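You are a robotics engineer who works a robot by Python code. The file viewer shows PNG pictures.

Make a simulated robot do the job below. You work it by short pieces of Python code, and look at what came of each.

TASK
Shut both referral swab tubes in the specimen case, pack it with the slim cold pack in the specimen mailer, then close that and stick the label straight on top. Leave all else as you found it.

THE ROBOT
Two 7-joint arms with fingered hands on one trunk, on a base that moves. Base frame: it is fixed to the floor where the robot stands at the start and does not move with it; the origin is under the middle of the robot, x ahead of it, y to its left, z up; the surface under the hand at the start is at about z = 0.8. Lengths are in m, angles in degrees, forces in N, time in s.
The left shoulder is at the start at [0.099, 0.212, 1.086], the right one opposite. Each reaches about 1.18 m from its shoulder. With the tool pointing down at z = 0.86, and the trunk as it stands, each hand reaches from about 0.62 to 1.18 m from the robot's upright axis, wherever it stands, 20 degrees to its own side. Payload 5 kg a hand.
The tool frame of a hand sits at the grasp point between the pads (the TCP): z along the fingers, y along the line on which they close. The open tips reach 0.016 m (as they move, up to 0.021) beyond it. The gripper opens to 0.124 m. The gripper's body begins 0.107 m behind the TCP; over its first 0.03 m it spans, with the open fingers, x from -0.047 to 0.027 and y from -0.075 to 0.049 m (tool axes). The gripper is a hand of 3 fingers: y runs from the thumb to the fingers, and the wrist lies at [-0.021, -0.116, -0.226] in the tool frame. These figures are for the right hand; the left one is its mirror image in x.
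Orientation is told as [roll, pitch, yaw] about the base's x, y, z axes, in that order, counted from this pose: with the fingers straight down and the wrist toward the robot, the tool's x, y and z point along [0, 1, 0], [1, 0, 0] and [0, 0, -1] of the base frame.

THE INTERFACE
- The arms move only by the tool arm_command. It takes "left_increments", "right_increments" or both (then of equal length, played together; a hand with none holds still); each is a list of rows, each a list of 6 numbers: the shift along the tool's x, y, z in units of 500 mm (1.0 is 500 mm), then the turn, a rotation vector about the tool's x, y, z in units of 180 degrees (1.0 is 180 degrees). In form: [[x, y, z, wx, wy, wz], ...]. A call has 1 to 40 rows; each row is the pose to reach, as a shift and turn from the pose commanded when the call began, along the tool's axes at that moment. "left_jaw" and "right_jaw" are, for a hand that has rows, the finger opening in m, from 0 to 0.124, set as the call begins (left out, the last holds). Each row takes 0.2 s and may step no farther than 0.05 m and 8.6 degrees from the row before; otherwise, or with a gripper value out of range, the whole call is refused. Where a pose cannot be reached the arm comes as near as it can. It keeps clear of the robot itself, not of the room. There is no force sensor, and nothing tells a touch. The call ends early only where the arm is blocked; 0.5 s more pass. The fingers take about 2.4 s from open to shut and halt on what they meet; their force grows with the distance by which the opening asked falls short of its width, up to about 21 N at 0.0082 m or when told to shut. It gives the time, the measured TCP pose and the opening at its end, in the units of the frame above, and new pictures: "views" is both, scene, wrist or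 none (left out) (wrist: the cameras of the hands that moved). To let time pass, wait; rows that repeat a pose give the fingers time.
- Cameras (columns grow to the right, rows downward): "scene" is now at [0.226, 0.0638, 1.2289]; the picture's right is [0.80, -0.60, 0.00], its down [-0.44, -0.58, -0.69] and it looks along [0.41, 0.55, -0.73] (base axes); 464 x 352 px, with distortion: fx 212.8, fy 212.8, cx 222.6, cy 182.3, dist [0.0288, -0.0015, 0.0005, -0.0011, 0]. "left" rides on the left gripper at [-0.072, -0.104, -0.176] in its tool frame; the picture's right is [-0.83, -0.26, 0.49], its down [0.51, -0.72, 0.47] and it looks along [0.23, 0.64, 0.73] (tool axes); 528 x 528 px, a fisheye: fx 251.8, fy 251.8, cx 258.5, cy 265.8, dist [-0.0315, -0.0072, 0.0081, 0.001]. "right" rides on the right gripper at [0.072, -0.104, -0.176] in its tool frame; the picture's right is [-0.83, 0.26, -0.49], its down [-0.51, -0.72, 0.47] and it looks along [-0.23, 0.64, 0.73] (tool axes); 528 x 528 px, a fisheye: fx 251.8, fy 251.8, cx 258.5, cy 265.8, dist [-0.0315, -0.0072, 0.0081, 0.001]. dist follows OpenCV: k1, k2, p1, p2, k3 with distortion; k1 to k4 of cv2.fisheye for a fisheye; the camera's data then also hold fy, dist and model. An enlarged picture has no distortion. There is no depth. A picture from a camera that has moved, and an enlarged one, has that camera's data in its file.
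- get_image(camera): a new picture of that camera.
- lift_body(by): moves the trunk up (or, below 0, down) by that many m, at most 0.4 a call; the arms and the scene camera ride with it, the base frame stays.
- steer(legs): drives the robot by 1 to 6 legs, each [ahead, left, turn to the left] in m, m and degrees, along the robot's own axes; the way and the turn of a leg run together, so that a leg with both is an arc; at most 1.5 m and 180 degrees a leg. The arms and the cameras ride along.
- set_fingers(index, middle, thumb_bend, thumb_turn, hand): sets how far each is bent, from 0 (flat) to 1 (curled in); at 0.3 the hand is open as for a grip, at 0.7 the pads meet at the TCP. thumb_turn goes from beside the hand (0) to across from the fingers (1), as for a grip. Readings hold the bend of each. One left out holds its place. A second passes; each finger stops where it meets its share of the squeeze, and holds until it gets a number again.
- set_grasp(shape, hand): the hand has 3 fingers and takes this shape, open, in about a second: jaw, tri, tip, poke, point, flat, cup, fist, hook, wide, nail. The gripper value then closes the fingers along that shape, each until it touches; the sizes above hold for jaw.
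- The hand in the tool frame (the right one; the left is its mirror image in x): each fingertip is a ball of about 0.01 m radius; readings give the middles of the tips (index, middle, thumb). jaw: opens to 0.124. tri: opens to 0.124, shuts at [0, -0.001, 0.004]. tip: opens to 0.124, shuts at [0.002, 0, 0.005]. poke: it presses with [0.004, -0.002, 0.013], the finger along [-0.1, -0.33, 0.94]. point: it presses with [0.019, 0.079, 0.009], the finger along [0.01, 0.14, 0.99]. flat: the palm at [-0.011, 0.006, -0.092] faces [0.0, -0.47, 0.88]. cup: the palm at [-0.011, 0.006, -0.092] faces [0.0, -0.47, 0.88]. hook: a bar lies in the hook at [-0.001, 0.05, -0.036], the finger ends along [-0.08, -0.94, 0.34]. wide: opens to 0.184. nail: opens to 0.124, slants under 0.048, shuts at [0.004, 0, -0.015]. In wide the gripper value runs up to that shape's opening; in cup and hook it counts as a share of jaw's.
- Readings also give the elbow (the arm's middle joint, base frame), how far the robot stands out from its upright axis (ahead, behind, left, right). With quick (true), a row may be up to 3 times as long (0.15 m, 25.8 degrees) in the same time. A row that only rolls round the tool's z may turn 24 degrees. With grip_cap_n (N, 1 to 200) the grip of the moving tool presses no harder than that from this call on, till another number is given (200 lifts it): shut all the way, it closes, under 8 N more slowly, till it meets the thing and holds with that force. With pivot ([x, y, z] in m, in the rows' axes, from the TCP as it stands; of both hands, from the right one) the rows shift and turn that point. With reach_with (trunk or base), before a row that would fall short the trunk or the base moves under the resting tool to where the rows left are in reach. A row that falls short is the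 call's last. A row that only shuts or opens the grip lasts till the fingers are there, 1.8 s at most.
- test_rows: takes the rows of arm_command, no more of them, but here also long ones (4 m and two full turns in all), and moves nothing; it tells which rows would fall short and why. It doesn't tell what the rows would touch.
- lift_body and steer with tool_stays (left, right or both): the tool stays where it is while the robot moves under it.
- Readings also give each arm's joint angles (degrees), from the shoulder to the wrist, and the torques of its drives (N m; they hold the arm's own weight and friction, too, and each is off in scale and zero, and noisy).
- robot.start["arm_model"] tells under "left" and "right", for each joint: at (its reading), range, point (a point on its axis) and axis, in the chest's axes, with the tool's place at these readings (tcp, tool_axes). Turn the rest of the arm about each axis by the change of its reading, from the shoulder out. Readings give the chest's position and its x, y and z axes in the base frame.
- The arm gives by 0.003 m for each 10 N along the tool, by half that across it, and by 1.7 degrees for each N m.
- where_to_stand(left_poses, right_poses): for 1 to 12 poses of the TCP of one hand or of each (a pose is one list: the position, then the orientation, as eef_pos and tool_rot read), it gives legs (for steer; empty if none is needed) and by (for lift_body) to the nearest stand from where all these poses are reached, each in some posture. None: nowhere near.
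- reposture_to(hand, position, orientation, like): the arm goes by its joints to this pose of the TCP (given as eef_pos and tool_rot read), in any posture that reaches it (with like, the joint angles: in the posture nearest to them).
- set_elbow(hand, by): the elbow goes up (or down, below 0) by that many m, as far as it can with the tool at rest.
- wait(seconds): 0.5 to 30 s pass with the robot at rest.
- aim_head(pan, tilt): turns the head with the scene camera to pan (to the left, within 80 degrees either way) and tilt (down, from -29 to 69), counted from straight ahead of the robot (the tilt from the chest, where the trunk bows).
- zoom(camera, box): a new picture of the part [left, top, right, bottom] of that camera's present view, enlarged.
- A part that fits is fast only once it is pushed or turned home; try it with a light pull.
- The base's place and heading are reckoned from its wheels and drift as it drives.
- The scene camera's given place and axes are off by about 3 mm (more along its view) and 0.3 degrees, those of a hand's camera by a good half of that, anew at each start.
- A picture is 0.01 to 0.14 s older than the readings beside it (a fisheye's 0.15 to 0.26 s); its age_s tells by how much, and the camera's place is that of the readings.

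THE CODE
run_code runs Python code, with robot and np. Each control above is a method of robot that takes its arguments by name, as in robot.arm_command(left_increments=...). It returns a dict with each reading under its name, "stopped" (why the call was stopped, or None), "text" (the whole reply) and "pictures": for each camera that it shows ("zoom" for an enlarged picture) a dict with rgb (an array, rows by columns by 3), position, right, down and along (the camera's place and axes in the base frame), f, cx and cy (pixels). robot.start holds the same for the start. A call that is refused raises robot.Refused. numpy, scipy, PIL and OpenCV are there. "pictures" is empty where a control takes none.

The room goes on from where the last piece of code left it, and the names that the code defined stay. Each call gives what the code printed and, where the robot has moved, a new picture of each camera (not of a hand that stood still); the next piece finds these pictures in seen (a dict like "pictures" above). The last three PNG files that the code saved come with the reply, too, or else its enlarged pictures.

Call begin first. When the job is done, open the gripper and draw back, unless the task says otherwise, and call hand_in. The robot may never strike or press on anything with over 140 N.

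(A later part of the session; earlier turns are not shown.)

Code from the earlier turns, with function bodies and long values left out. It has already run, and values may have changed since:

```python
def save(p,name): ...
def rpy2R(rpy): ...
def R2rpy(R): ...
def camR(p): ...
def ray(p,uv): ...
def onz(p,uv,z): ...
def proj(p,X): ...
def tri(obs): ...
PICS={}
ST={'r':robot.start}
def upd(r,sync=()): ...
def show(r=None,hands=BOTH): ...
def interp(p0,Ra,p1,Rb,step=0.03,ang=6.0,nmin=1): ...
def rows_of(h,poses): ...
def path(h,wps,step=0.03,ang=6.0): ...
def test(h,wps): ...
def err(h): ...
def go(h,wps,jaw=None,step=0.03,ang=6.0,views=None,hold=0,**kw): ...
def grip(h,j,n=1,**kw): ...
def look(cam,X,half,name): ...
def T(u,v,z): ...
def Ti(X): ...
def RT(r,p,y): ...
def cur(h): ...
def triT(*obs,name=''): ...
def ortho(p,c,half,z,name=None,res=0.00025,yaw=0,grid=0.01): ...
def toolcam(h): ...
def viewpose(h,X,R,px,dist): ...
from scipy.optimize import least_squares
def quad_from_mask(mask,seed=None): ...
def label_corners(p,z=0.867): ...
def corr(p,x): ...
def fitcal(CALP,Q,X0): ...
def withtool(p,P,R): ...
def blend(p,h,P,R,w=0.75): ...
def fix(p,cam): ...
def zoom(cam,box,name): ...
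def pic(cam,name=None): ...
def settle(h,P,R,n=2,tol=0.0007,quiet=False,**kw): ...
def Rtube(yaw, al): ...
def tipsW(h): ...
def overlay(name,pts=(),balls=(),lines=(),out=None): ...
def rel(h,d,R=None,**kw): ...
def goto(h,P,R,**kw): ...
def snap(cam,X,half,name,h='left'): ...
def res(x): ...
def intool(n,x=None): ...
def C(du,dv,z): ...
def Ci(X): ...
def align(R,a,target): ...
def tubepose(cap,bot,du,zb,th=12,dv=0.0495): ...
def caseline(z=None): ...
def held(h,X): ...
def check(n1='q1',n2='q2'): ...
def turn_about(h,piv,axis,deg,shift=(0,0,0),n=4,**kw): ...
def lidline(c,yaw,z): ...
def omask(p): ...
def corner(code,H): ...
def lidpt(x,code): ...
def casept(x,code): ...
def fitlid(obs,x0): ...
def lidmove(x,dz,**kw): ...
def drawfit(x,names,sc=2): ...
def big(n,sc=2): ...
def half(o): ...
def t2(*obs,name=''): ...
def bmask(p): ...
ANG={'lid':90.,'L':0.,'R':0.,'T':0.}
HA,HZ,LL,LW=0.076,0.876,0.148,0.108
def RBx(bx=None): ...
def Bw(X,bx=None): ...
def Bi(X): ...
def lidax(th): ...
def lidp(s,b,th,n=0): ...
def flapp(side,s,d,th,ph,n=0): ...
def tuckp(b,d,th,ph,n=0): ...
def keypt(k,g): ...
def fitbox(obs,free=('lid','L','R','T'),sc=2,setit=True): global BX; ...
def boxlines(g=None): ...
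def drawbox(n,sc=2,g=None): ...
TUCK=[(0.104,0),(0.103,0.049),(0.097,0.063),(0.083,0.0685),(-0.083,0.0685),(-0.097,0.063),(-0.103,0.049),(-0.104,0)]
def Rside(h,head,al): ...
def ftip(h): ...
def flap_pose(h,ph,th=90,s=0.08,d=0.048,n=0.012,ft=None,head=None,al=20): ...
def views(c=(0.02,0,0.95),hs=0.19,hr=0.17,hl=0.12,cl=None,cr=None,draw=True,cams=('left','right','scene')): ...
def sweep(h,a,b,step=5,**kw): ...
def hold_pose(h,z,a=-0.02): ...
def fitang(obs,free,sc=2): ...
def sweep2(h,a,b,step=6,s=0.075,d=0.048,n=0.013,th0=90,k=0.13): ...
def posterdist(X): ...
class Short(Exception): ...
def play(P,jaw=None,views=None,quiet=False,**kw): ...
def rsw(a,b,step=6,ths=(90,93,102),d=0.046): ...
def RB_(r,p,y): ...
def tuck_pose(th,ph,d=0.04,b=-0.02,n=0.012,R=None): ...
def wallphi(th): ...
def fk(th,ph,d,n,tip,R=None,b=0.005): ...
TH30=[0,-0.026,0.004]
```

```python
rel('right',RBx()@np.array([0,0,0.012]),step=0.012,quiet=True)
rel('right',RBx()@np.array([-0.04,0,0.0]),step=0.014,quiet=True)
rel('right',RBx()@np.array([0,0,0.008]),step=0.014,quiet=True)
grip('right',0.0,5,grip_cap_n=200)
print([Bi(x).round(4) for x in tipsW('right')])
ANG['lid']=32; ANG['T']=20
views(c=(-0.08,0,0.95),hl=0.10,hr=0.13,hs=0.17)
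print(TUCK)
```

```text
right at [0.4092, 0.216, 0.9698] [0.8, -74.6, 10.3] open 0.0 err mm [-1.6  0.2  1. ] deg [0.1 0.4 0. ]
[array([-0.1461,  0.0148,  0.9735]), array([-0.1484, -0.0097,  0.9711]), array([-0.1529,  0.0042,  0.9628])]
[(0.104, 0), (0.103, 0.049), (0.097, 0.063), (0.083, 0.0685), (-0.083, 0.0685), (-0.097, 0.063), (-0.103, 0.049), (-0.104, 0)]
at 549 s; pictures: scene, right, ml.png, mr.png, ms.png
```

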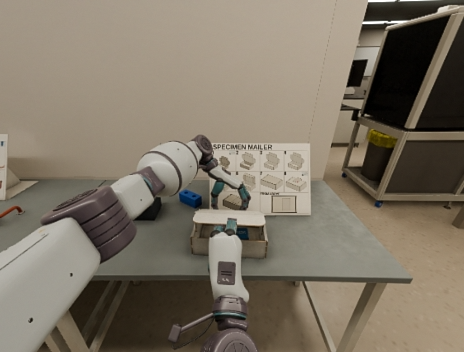

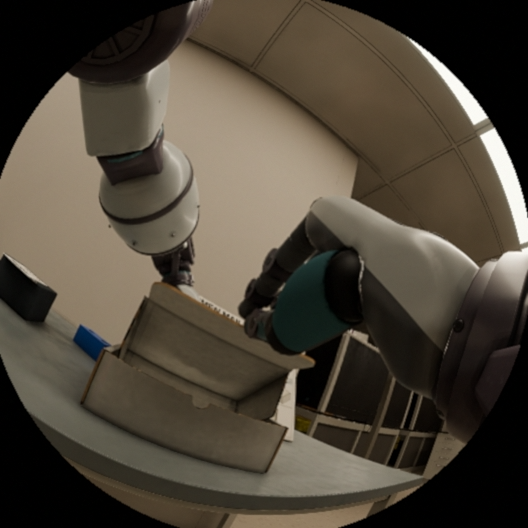

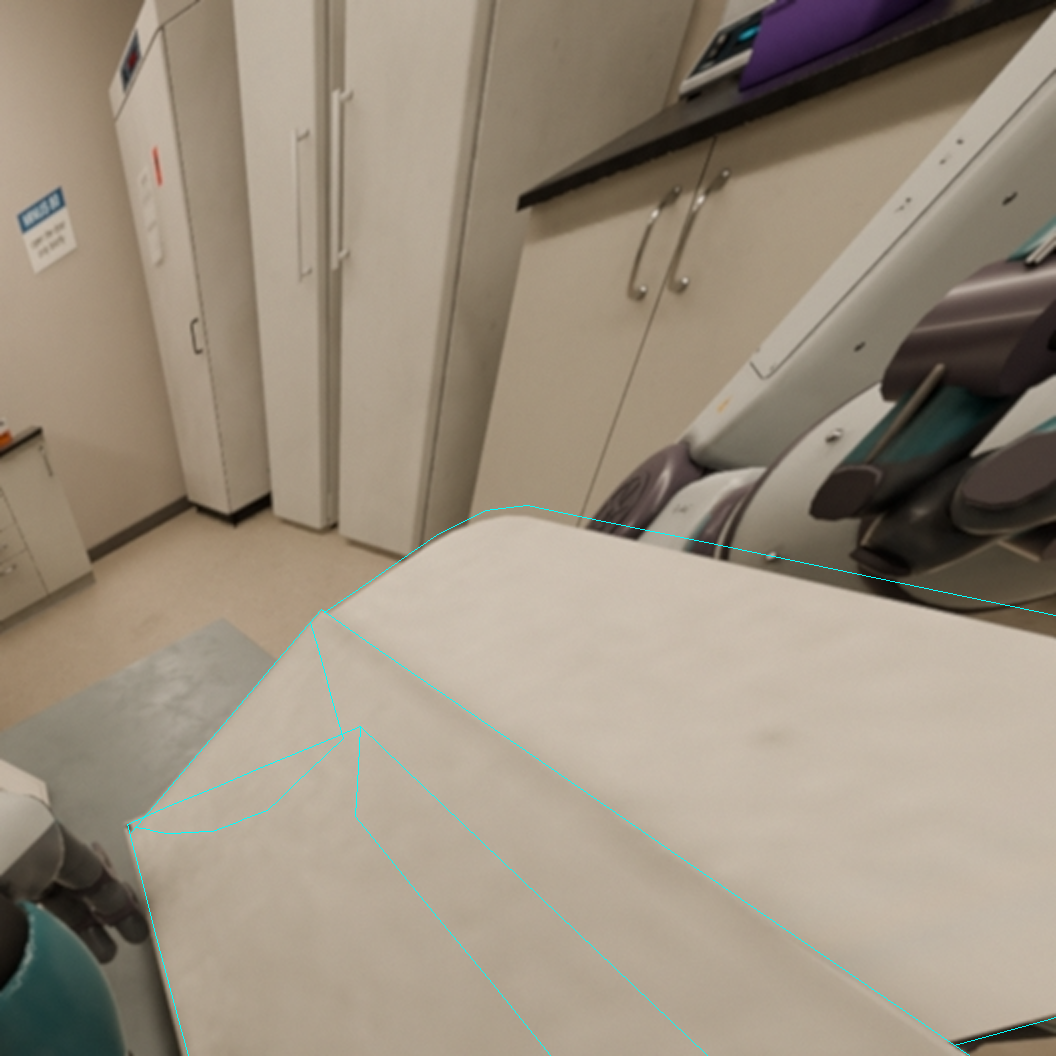

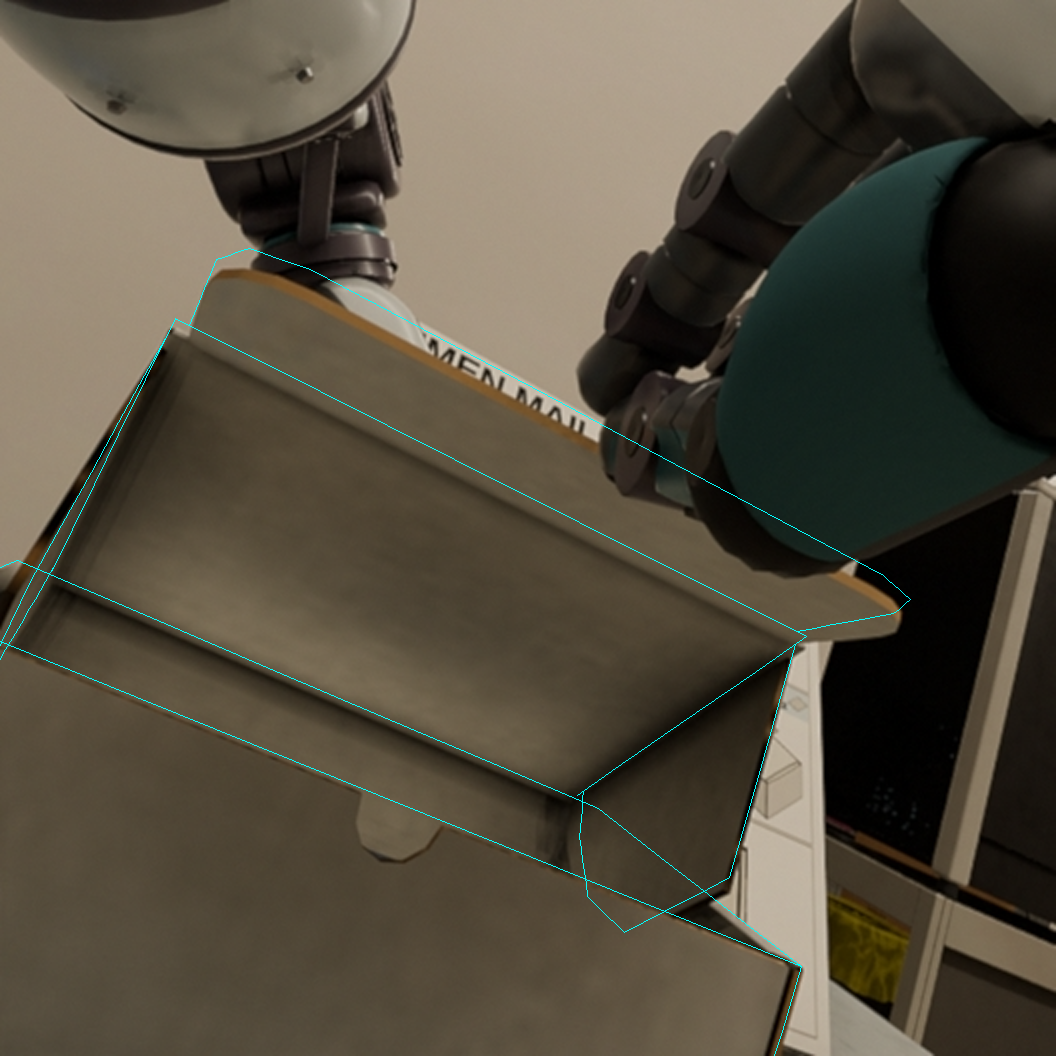

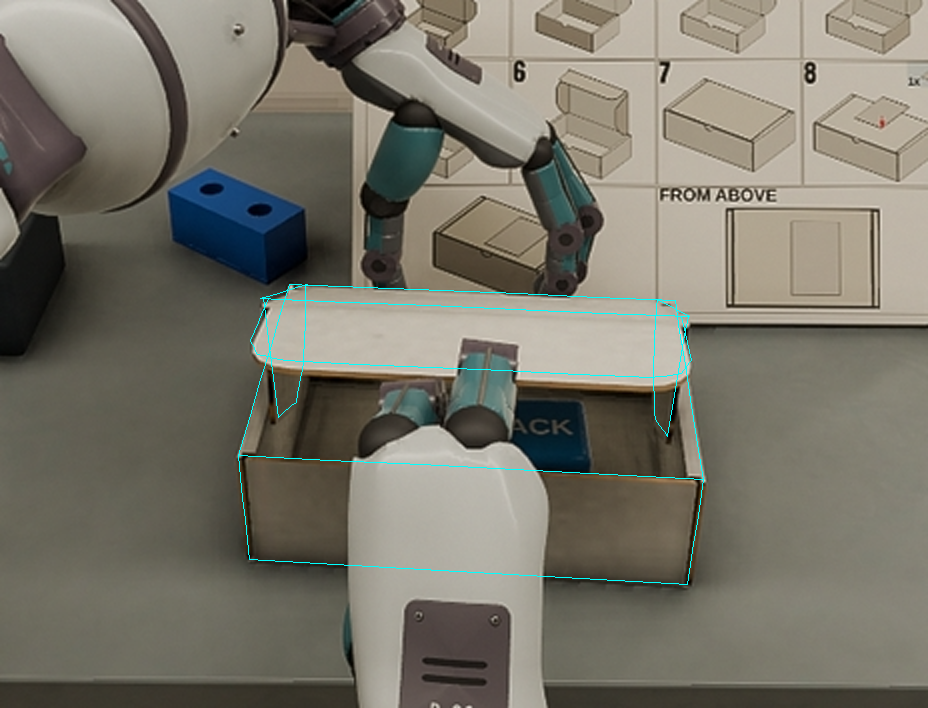

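```python
def linres(n,uv,A,B):
    p=PICS[n]; o,d=p['position'],None
    a=proj(p,A); b=proj(p,B); q=(np.array(uv)+0.5)/2-0.5; t=(b-a)/np.linalg.norm(b-a)
    dep=((A+B)/2-p['position'])@p['along']
    return (t[0]*(q-a)[1]-t[1]*(q-a)[0])/p['f']*dep*1000
def fittuck(edge,crease,x0,D=None):
    def res(x):
        th,ph,DD=x; DD=D or DD; out=[(x[2]-0.066)*100]
        for n,uv,nn in edge: out.append(linres(n,uv,Bw(tuckp(0.06,DD,th,ph,nn)),Bw(tuckp(-0.06,DD,th,ph,nn))))
        for n,uv in crease: out.append(linres(n,uv,Bw(lidp(LL,0.1,th)),Bw(lidp(LL,-0.1,th))))
        return np.array(out)
    s=least_squares(res,x0,x_scale=[1,1,0.001]); print('th,ph,D',s.x.round(4),'res',s.fun.round(1)); return s.x
x=fittuck([('ml',(600,530),0.0015),('ml',(1056,636),0.0015),('mr',(330,303),0),('mr',(590,444),0),('ms',(320,372),0),('ms',(620,386),0)],
          [('mr',(172,329)),('ms',(264,301)),('ms',(689,324)),('ml',(322,612))],[31,21,0.066])
DT=float(x[2]); th0,ph0=x[:2]
def fork(th,ph,rho,back=0.0,up=0.0,s=0.025,b=0.008,D=None):
    D=D or DT
    dep=rho-ph+th; R=RB_(0,-(90-dep),0); r=np.radians(rho)
    yt=0.0115-s*np.cos(r); dx=np.sqrt(0.01**2-max(0,abs(yt)-0.0015)**2)
    xf=s*np.sin(r)-dx
    F=Bw(tuckp(b,D-xf+back,th,ph,0.0115+up))
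    return F-R@np.array([0,s/2,0.005]),R
seq=[(th0+(45-th0)*k,ph0+(108-ph0)*k,55+22*k) for k in np.linspace(0,1,13)]
for q in seq[::3]:
    P,R=fork(*q); print(np.round(q,1),Bi(P).round(3),R2rpy(RBx().T@R).round(0), Bi(Bw(tuckp(0,DT,q[0],q[1]))).round(3))
print(test('right',[fork(*seq[0],back=0.025,up=0.02)]+[fork(*q) for q in seq]))
```

```text
th,ph,D [30.8693 20.8438  0.0677] res [ 0.2  0.6 -0.  -0.   0.8 -0.1 -0.1  0.7 -1.4  0.8  0.1]
[30.9 20.8 55. ] [-0.119  0.008  0.972] [  0. -25.  -0.] [-0.118 -0.     0.964]
[34.4 42.6 60.5] [-0.116  0.008  0.959] [  0. -38.  -0.] [-0.113 -0.     0.95 ]
[37.9 64.4 66. ] [-0.107  0.008  0.946] [  0. -50.  -0.] [-0.101 -0.     0.937]
[41.5 86.2 71.5] [-0.091  0.008  0.935] [  0. -63.  -0.] [-0.083  0.     0.926]
[ 45. 108.  77.] [-0.071  0.008  0.928] [  0. -76.  -0.] [-0.059  0.     0.92 ]
every row is in reach
right fingertips at the last pose, as now bent (base frame): [[0.492, 0.246, 0.933], [0.494, 0.221, 0.93], [0.488, 0.234, 0.923]]
at 549 s; pictures: scene
```

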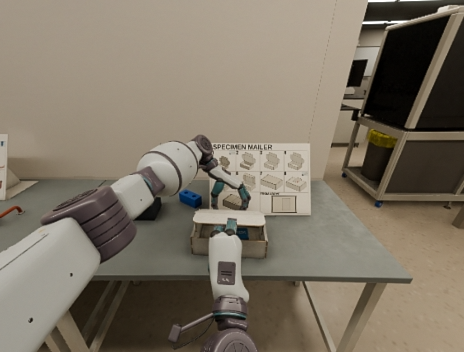

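```python
ANG['lid']=th0; ANG['T']=ph0
go('right',[fork(*seq[0],back=0.025,up=0.02)],jaw=0.005,step=0.02,ang=6)
go('right',[fork(*seq[0],back=0.006,up=0.003)],step=0.008,hold=2)
print([Bi(x).round(4) for x in tipsW('right')], Bi(Bw(tuckp(0,DT,th0,ph0))).round(4)); show()
views(c=(-0.11,0,0.96),hl=0.05,hr=0.06,hs=0.17)
```

```text
right at [0.4196, 0.221, 0.9957] [0.4, -24.7, 11.3] open 0.0043 err mm [-1.4  0.1 -0.8] deg [0.3 0.3 0.4]
right at [0.4361, 0.2234, 0.9768] [0.3, -24.9, 11.2] open 0.0043 err mm [-0.4 -0.5  0.3] deg [0.3 0.1 0.3]
[array([-0.1117,  0.0161,  0.9777]), array([-0.1119, -0.0073,  0.9769]), array([-0.1351,  0.0075,  0.9678])] [-0.1177 -0.      0.9637]
t 552.4 stopped None base [-0.2381, 0.0411, 15.6]
  left [0.6526, 0.2627, 0.8667] [-9.9, 0.4, -74.2] open 0.08 J [111.8, 7.0, -68.0, 32.9, 104.0, -85.0, -63.8] elb [0.236, 0.4172, 1.0855]
  right [0.4361, 0.2234, 0.9768] [0.3, -24.9, 11.2] open 0.0043 J [65.6, 5.8, -34.0, 129.4, -14.5, -103.8, 31.9] elb [0.1803, -0.0913, 0.7748]
at 552 s; pictures: scene, right, ml.png, mr.png, ms.png
```

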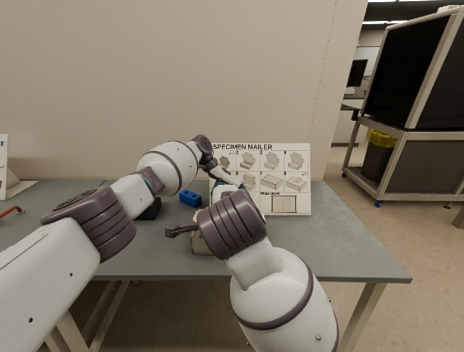

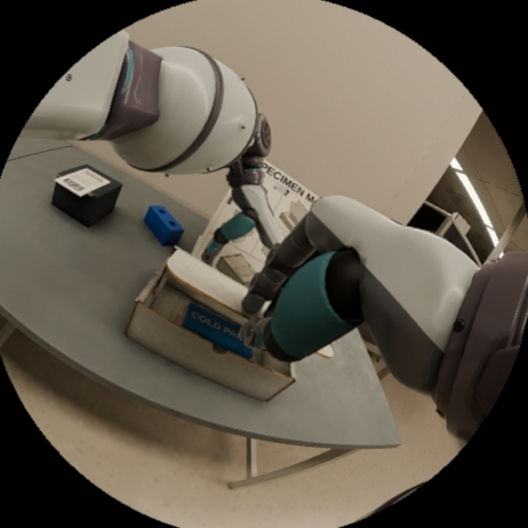

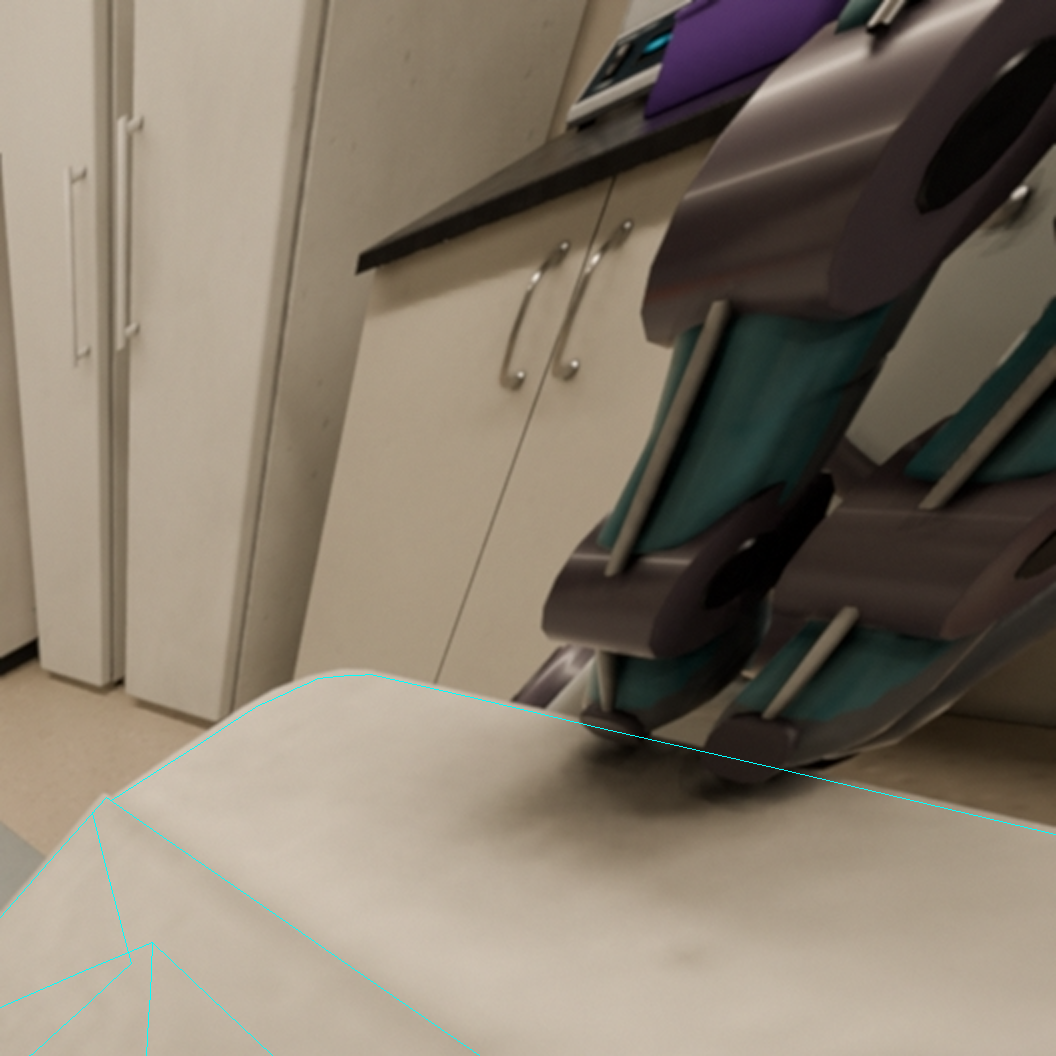

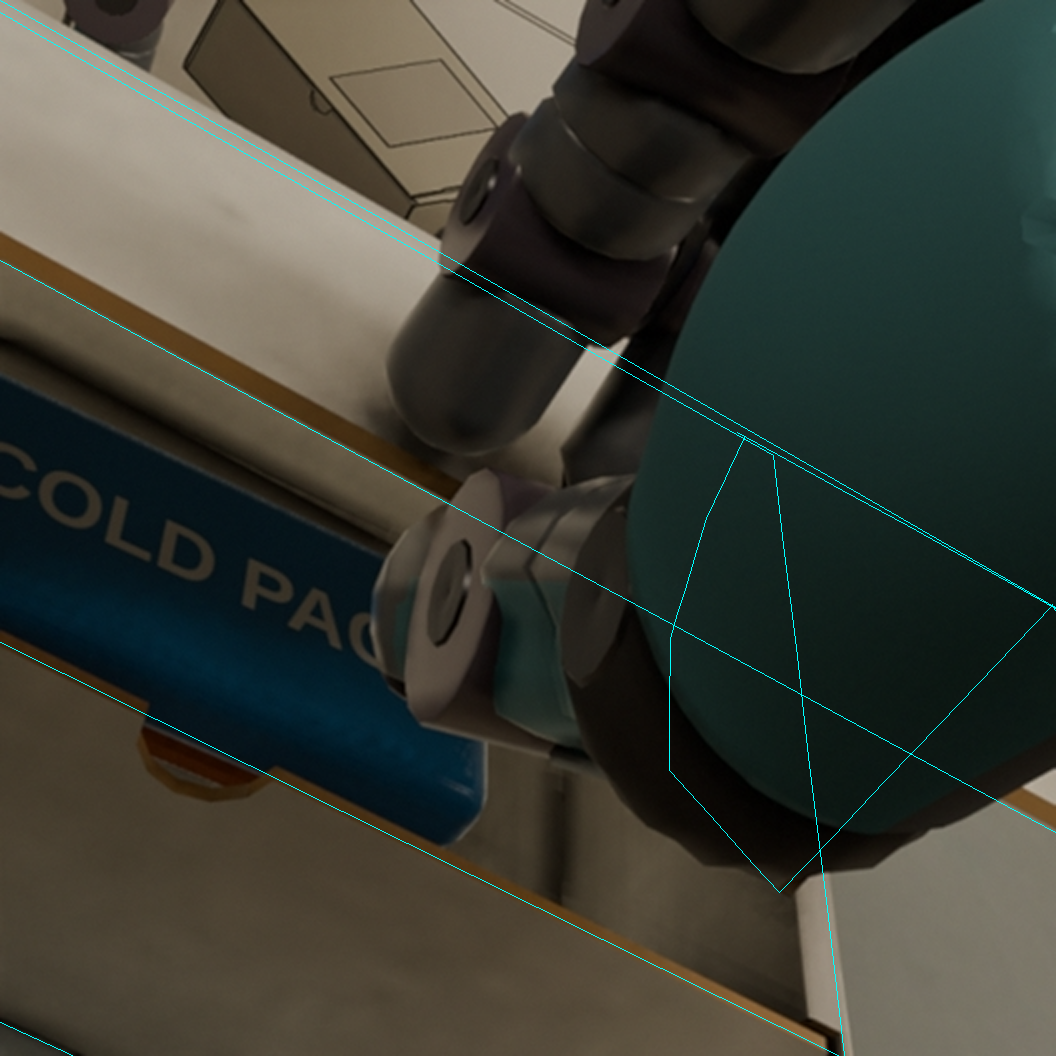

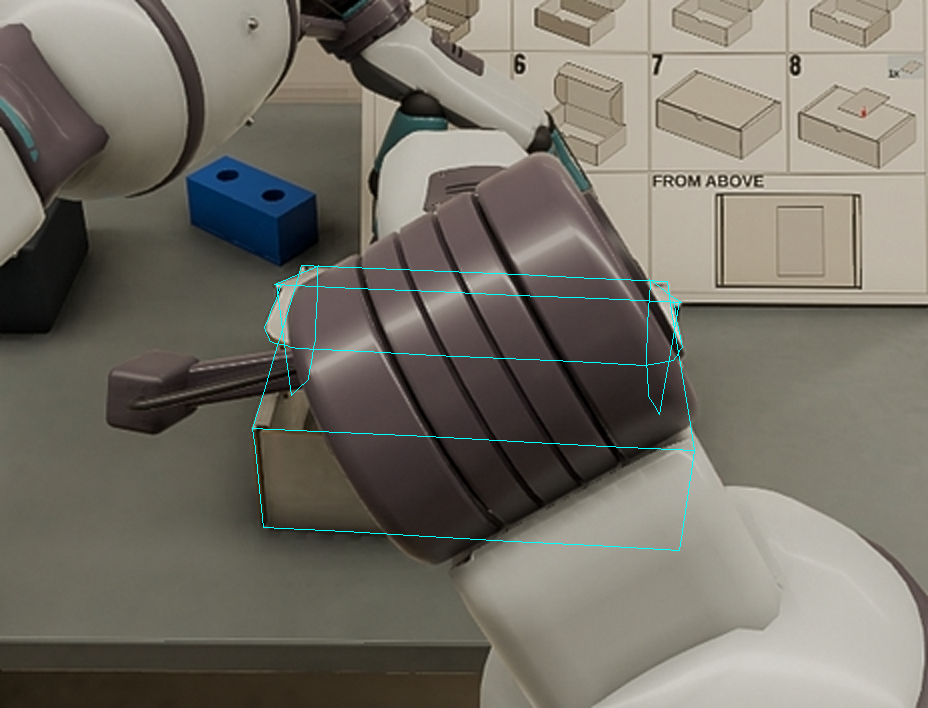

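```python
go('right',[fork(*seq[0],back=0.0,up=-0.001),fork(*seq[0],back=-0.002,up=-0.001)]+[fork(*q,back=-0.002) for q in seq[1:6]],step=0.005,ang=2.5,hold=1)
print([Bi(x).round(4) for x in tipsW('right')], seq[5]); show()
ANG['lid']=seq[5][0]; ANG['T']=seq[5][1]
views(c=(-0.07,0,0.94),hl=0.11,hr=0.12,hs=0.17)
```

```text
right at [0.4485, 0.2271, 0.9532] [-0.3, -45.8, 11.3] open 0.0062 err mm [-3.1  0.3  2. ] deg [-0.3  0.4  0. ]
[array([-0.1   ,  0.0174,  0.9586]), array([-0.0984, -0.0058,  0.9591]), array([-0.1192,  0.0086,  0.9407])] (np.float64(36.75706553374189), np.float64(57.15886720270407), np.float64(64.16666666666667))
t 555.7 stopped None base [-0.2381, 0.0411, 15.6]
  left [0.652, 0.2634, 0.8685] [-9.8, 0.5, -74.2] open 0.081 J [111.9, 6.7, -68.0, 32.4, 103.9, -85.0, -64.2] elb [0.2364, 0.4166, 1.0857]
  right [0.4485, 0.2271, 0.9532] [-0.3, -45.8, 11.3] open 0.0062 J [58.2, 15.5, -43.6, 130.0, -32.1, -81.2, 44.9] elb [0.1441, -0.1809, 0.7513]
at 556 s; pictures: scene, right, ml.png, mr.png, ms.png
```

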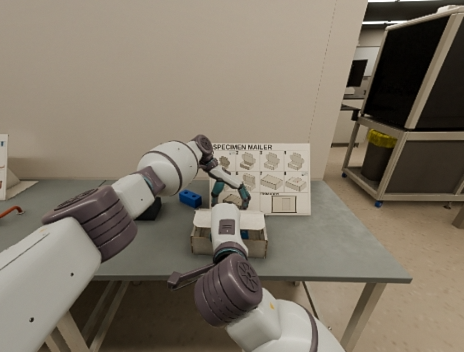

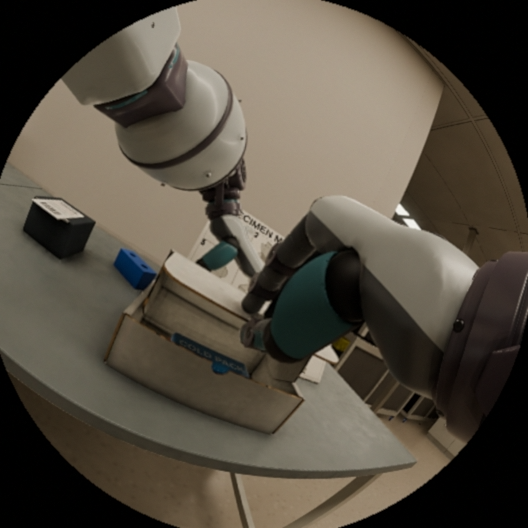

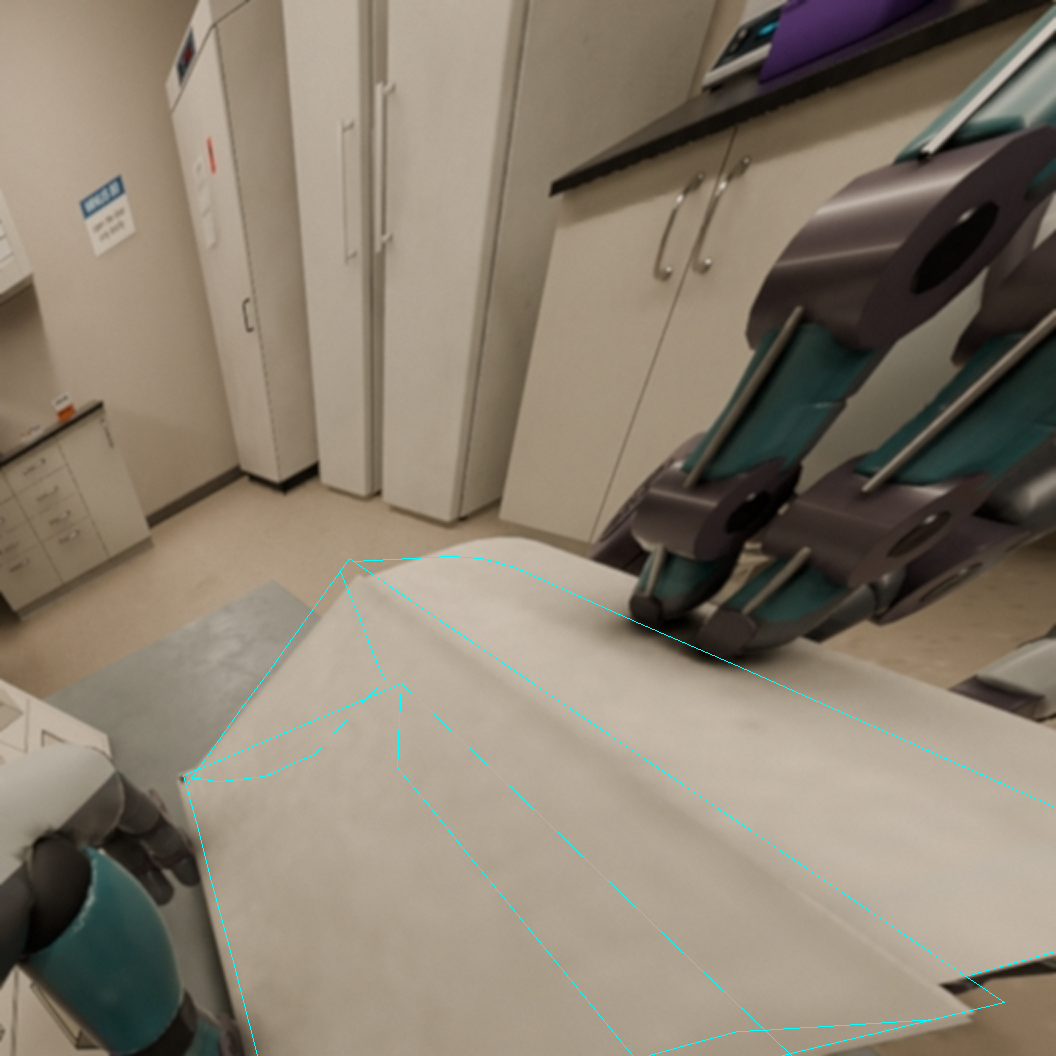

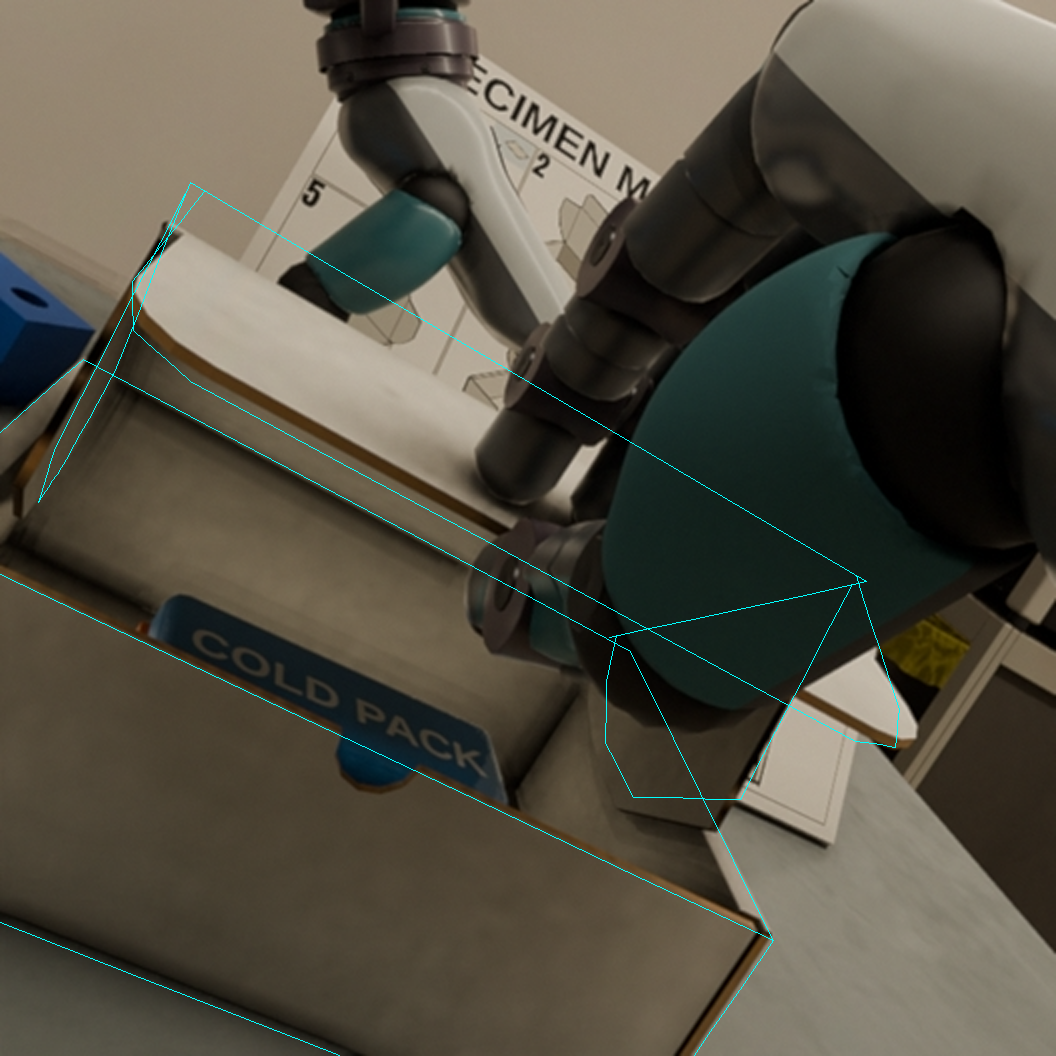

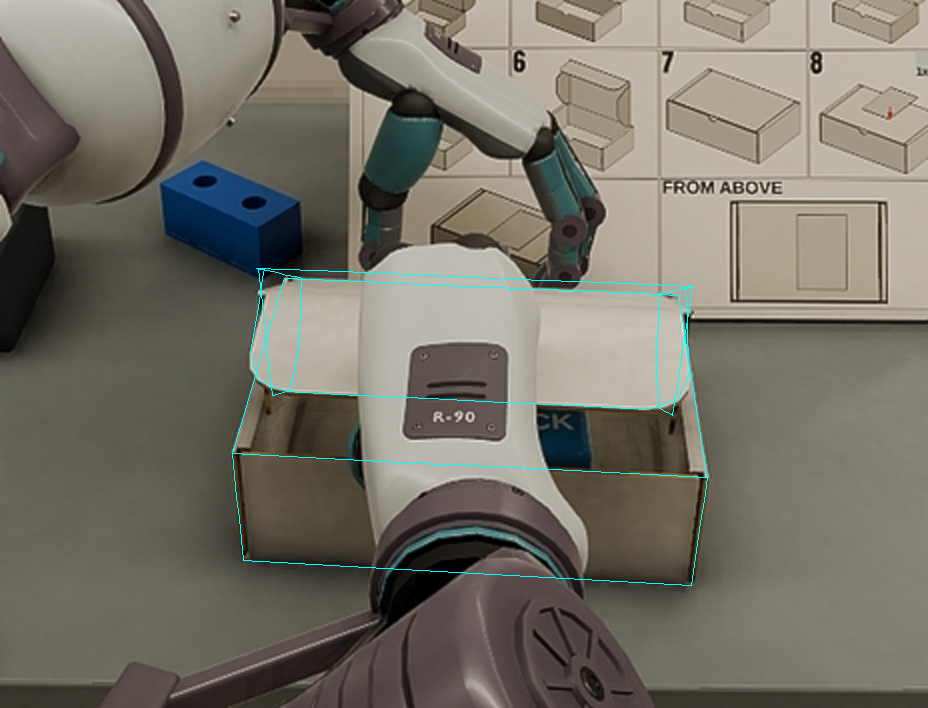

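```python
x=fittuck([('ml',(580,558),0.0015),('ml',(1056,728),0.0015),('mr',(230,382),0),('mr',(500,522),0),('mr',(850,721),0),('ms',(320,394),0),('ms',(620,407),0)],
          [('mr',(167,228)),('ms',(260,293)),('ms',(690,314)),('ml',(356,577)),('ml',(970,1017))],[32,40,0.0677],D=DT)
def flapco(X,th,ph):
    c=lidp(LL,0,th); e=tuckp(0,1,th,ph)-c; nn=tuckp(0,0,th,ph,1)-c; d=Bi(X)-c
    return round(float(d@e),4),round(float(d@nn),4)
print([flapco(X,x[0],x[1]) for X in tipsW('right')], Bi(Bw(tuckp(0,DT,x[0],x[1]))))
r=ST['r']; Rm=rpy2R(r['right_tool_rot']); print('tip edge in tool',Rm.T@(Bw(tuckp(0.008,DT,x[0],x[1]))-np.array(r['right_eef_pos'])), [ (Rm.T@(X-np.array(r['right_eef_pos']))).round(4) for X in tipsW('right')])
```

```text
th,ph,D [31.953  38.7829  0.066 ] res [ 0.  -1.9 -2.4 -0.8 -2.1 -0.7 -1.8 -2.4  1.1 -0.   1.2 -2.1 -4.7]
[(0.0495, 0.0102), (0.0479, 0.0105), (0.0707, -0.0052)] [-0.1168  0.      0.9463]
tip edge in tool [-0.0008 -0.0085  0.0012] [array([0.0085, 0.0121, 0.0047]), array([-0.0147,  0.0135,  0.0055]), array([-0.0002, -0.0141,  0.0034])]
at 556 s; pictures: none, as the robot has not moved
```

```python
seq2=[(33+(45-33)*k,42+(108-42)*k,53+(72-53)*k) for k in np.linspace(0,1,11)]
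bk=lambda k:-0.008+0.004*k
go('right',[fork(*q,back=bk(i/10),up=-0.001) for i,q in enumerate(seq2[:7])],step=0.005,ang=2.5,hold=1)
print([Bi(x).round(4) for x in tipsW('right')], seq2[6]); show()
ANG['lid']=seq2[6][0]; ANG['T']=seq2[6][1]
views(c=(-0.07,0,0.93),hl=0.11,hr=0.12,hs=0.17)
```

```text
right at [0.4667, 0.2304, 0.938] [0.0, -67.2, 11.1] open 0.0052 err mm [-2.7  0.1  1. ] deg [ 0.  -0.2  0.1]
[array([-0.0851,  0.0168,  0.9477]), array([-0.0829, -0.0061,  0.9483]), array([-0.0951,  0.0091,  0.9246])] (np.float64(40.2), np.float64(81.60000000000001), np.float64(64.4))
t 559.0 stopped None base [-0.2381, 0.0411, 15.6]
  left [0.6522, 0.2636, 0.8682] [-9.8, 0.2, -74.4] open 0.0798 J [111.9, 6.8, -67.9, 32.3, 104.1, -85.1, -64.4] elb [0.2402, 0.417, 1.0837]
  right [0.4667, 0.2304, 0.938] [0.0, -67.2, 11.1] open 0.0052 J [52.3, 20.0, -47.5, 123.2, -59.0, -61.6, 65.0] elb [0.1116, -0.2273, 0.7346]
at 559 s; pictures: scene, right, ml.png, mr.png, ms.png
```

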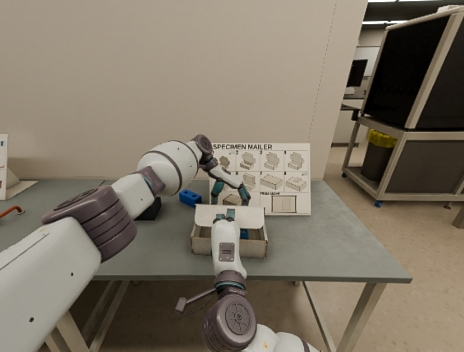

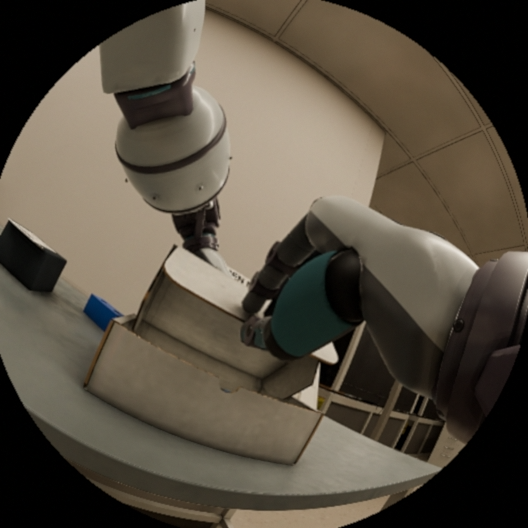

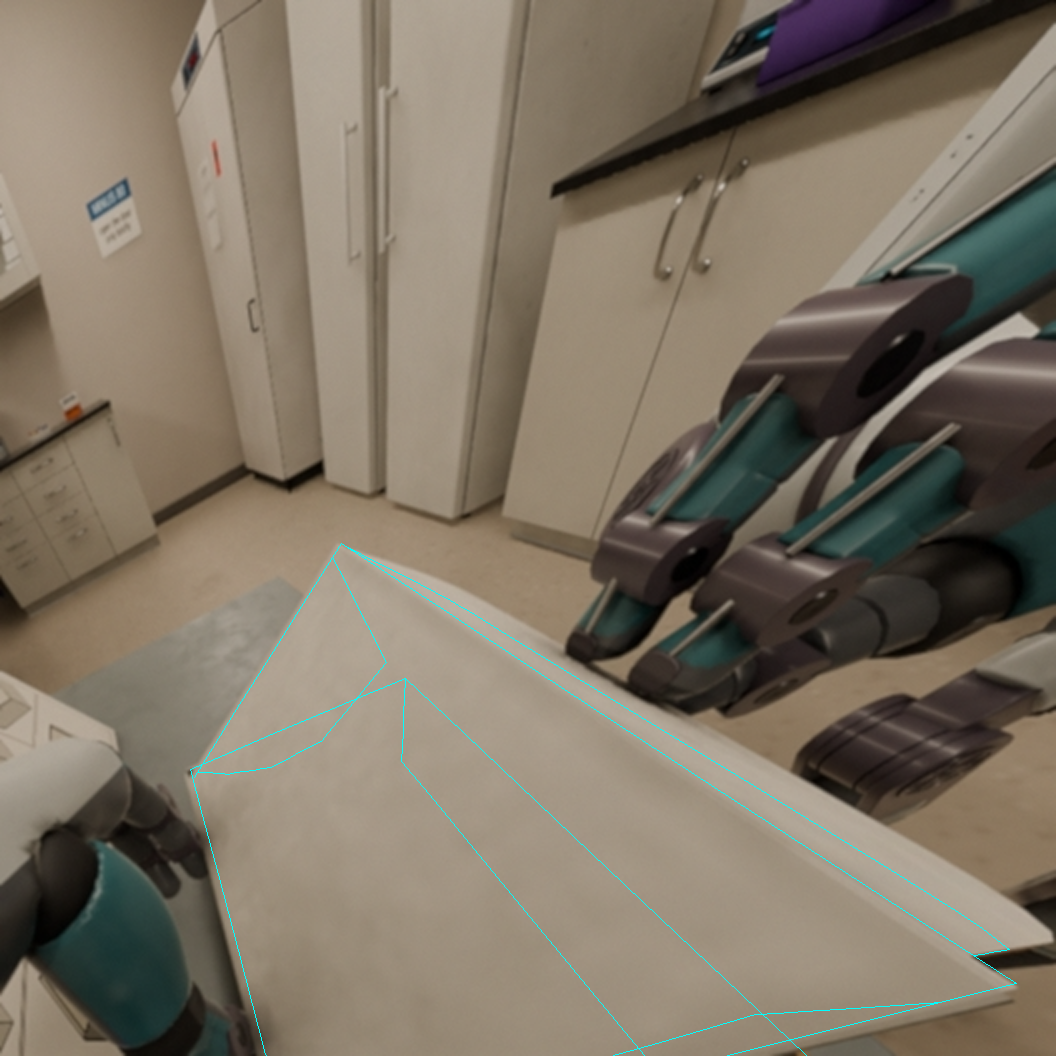

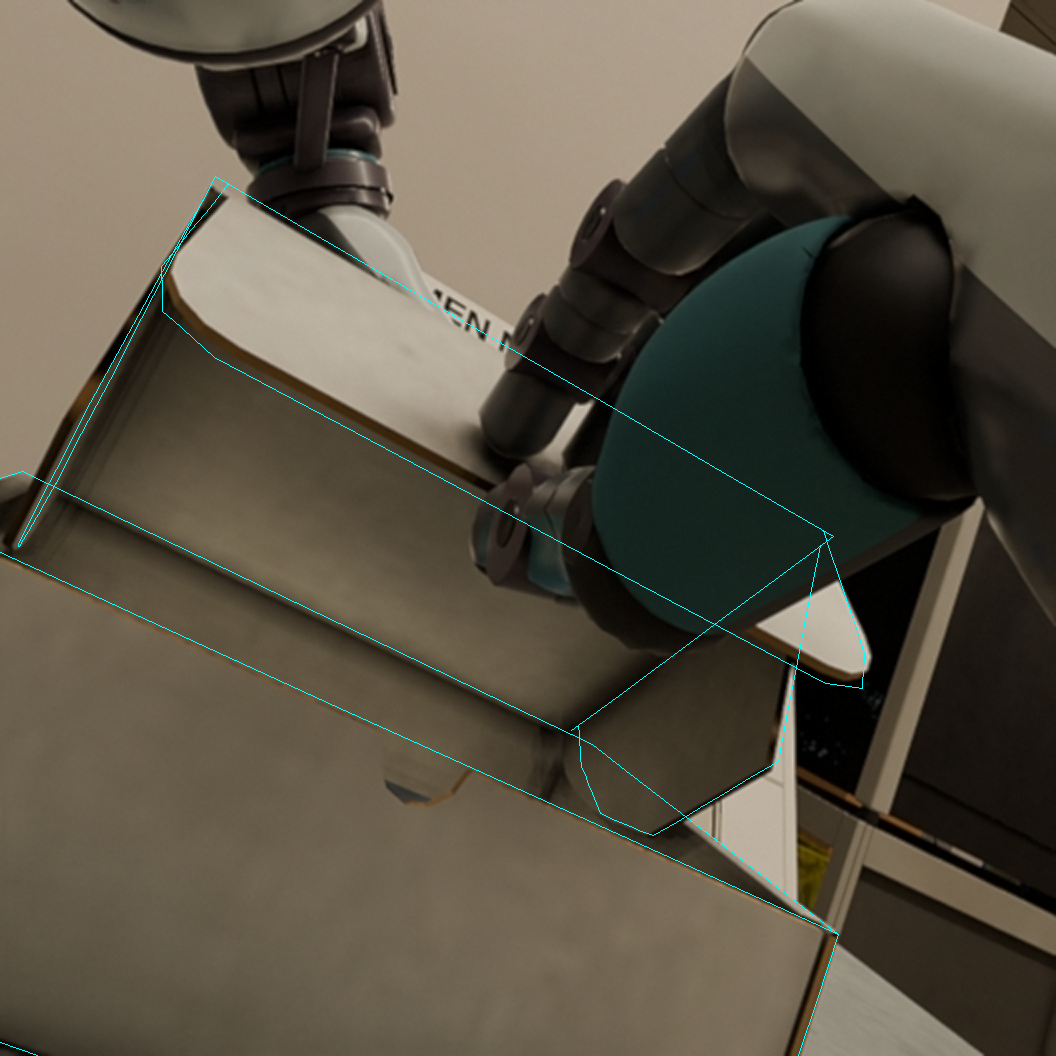

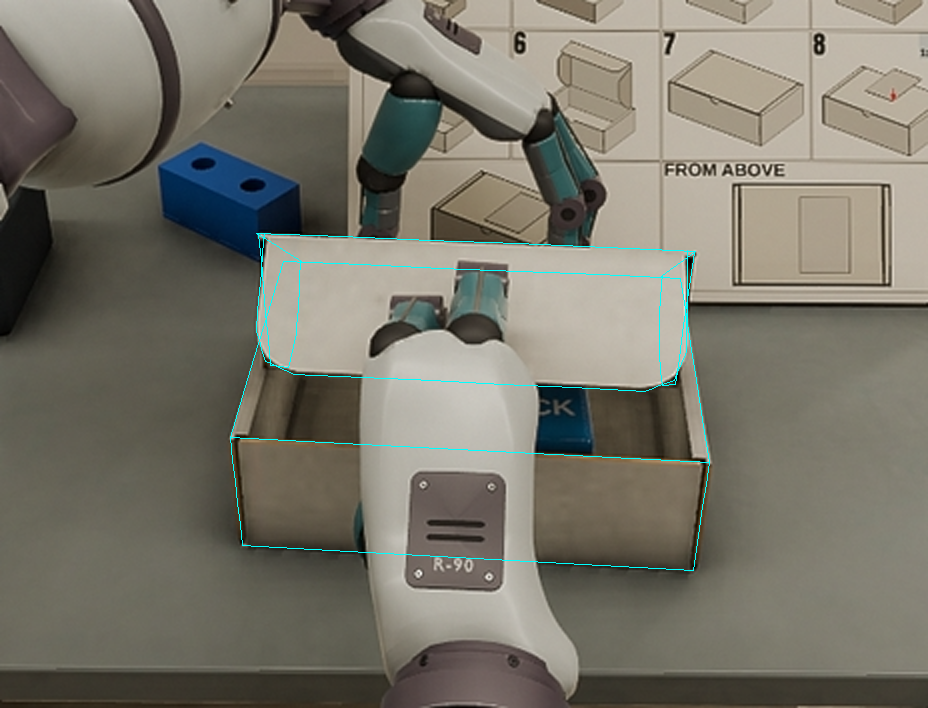

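```python
go('right',[fork(*q,back=-0.006,up=-0.003) for q in seq2[7:]],step=0.005,ang=2.5,hold=1)
print([Bi(x).round(4) for x in tipsW('right')], seq2[-1]); show()
ANG['lid']=seq2[-1][0]; ANG['T']=seq2[-1][1]
views(c=(-0.06,0,0.93),hl=0.11,hr=0.12,hs=0.17)
```

```text
right at [0.4912, 0.2359, 0.9317] [1.1, -81.0, 10.4] open 0.0042 err mm [-3.6  0.6  1.3] deg [0.2 0.  0.4]
[array([-0.0626,  0.0175,  0.9431]), array([-0.0611, -0.0065,  0.9438]), array([-0.0671,  0.0103,  0.9167])] (np.float64(45.0), np.float64(108.0), np.float64(72.0))
t 561.4 stopped None base [-0.2381, 0.0411, 15.6]
  left [0.6517, 0.2635, 0.8682] [-9.9, 0.3, -74.2] open 0.0788 J [111.8, 6.8, -68.0, 32.5, 104.0, -85.0, -64.1] elb [0.2402, 0.417, 1.0837]
  right [0.4912, 0.2359, 0.9317] [1.1, -81.0, 10.4] open 0.0042 J [52.7, 21.3, -49.4, 113.6, -80.8, -56.3, 85.4] elb [0.1112, -0.2338, 0.7393]
at 561 s; pictures: scene, right, ml.png, mr.png, ms.png
```

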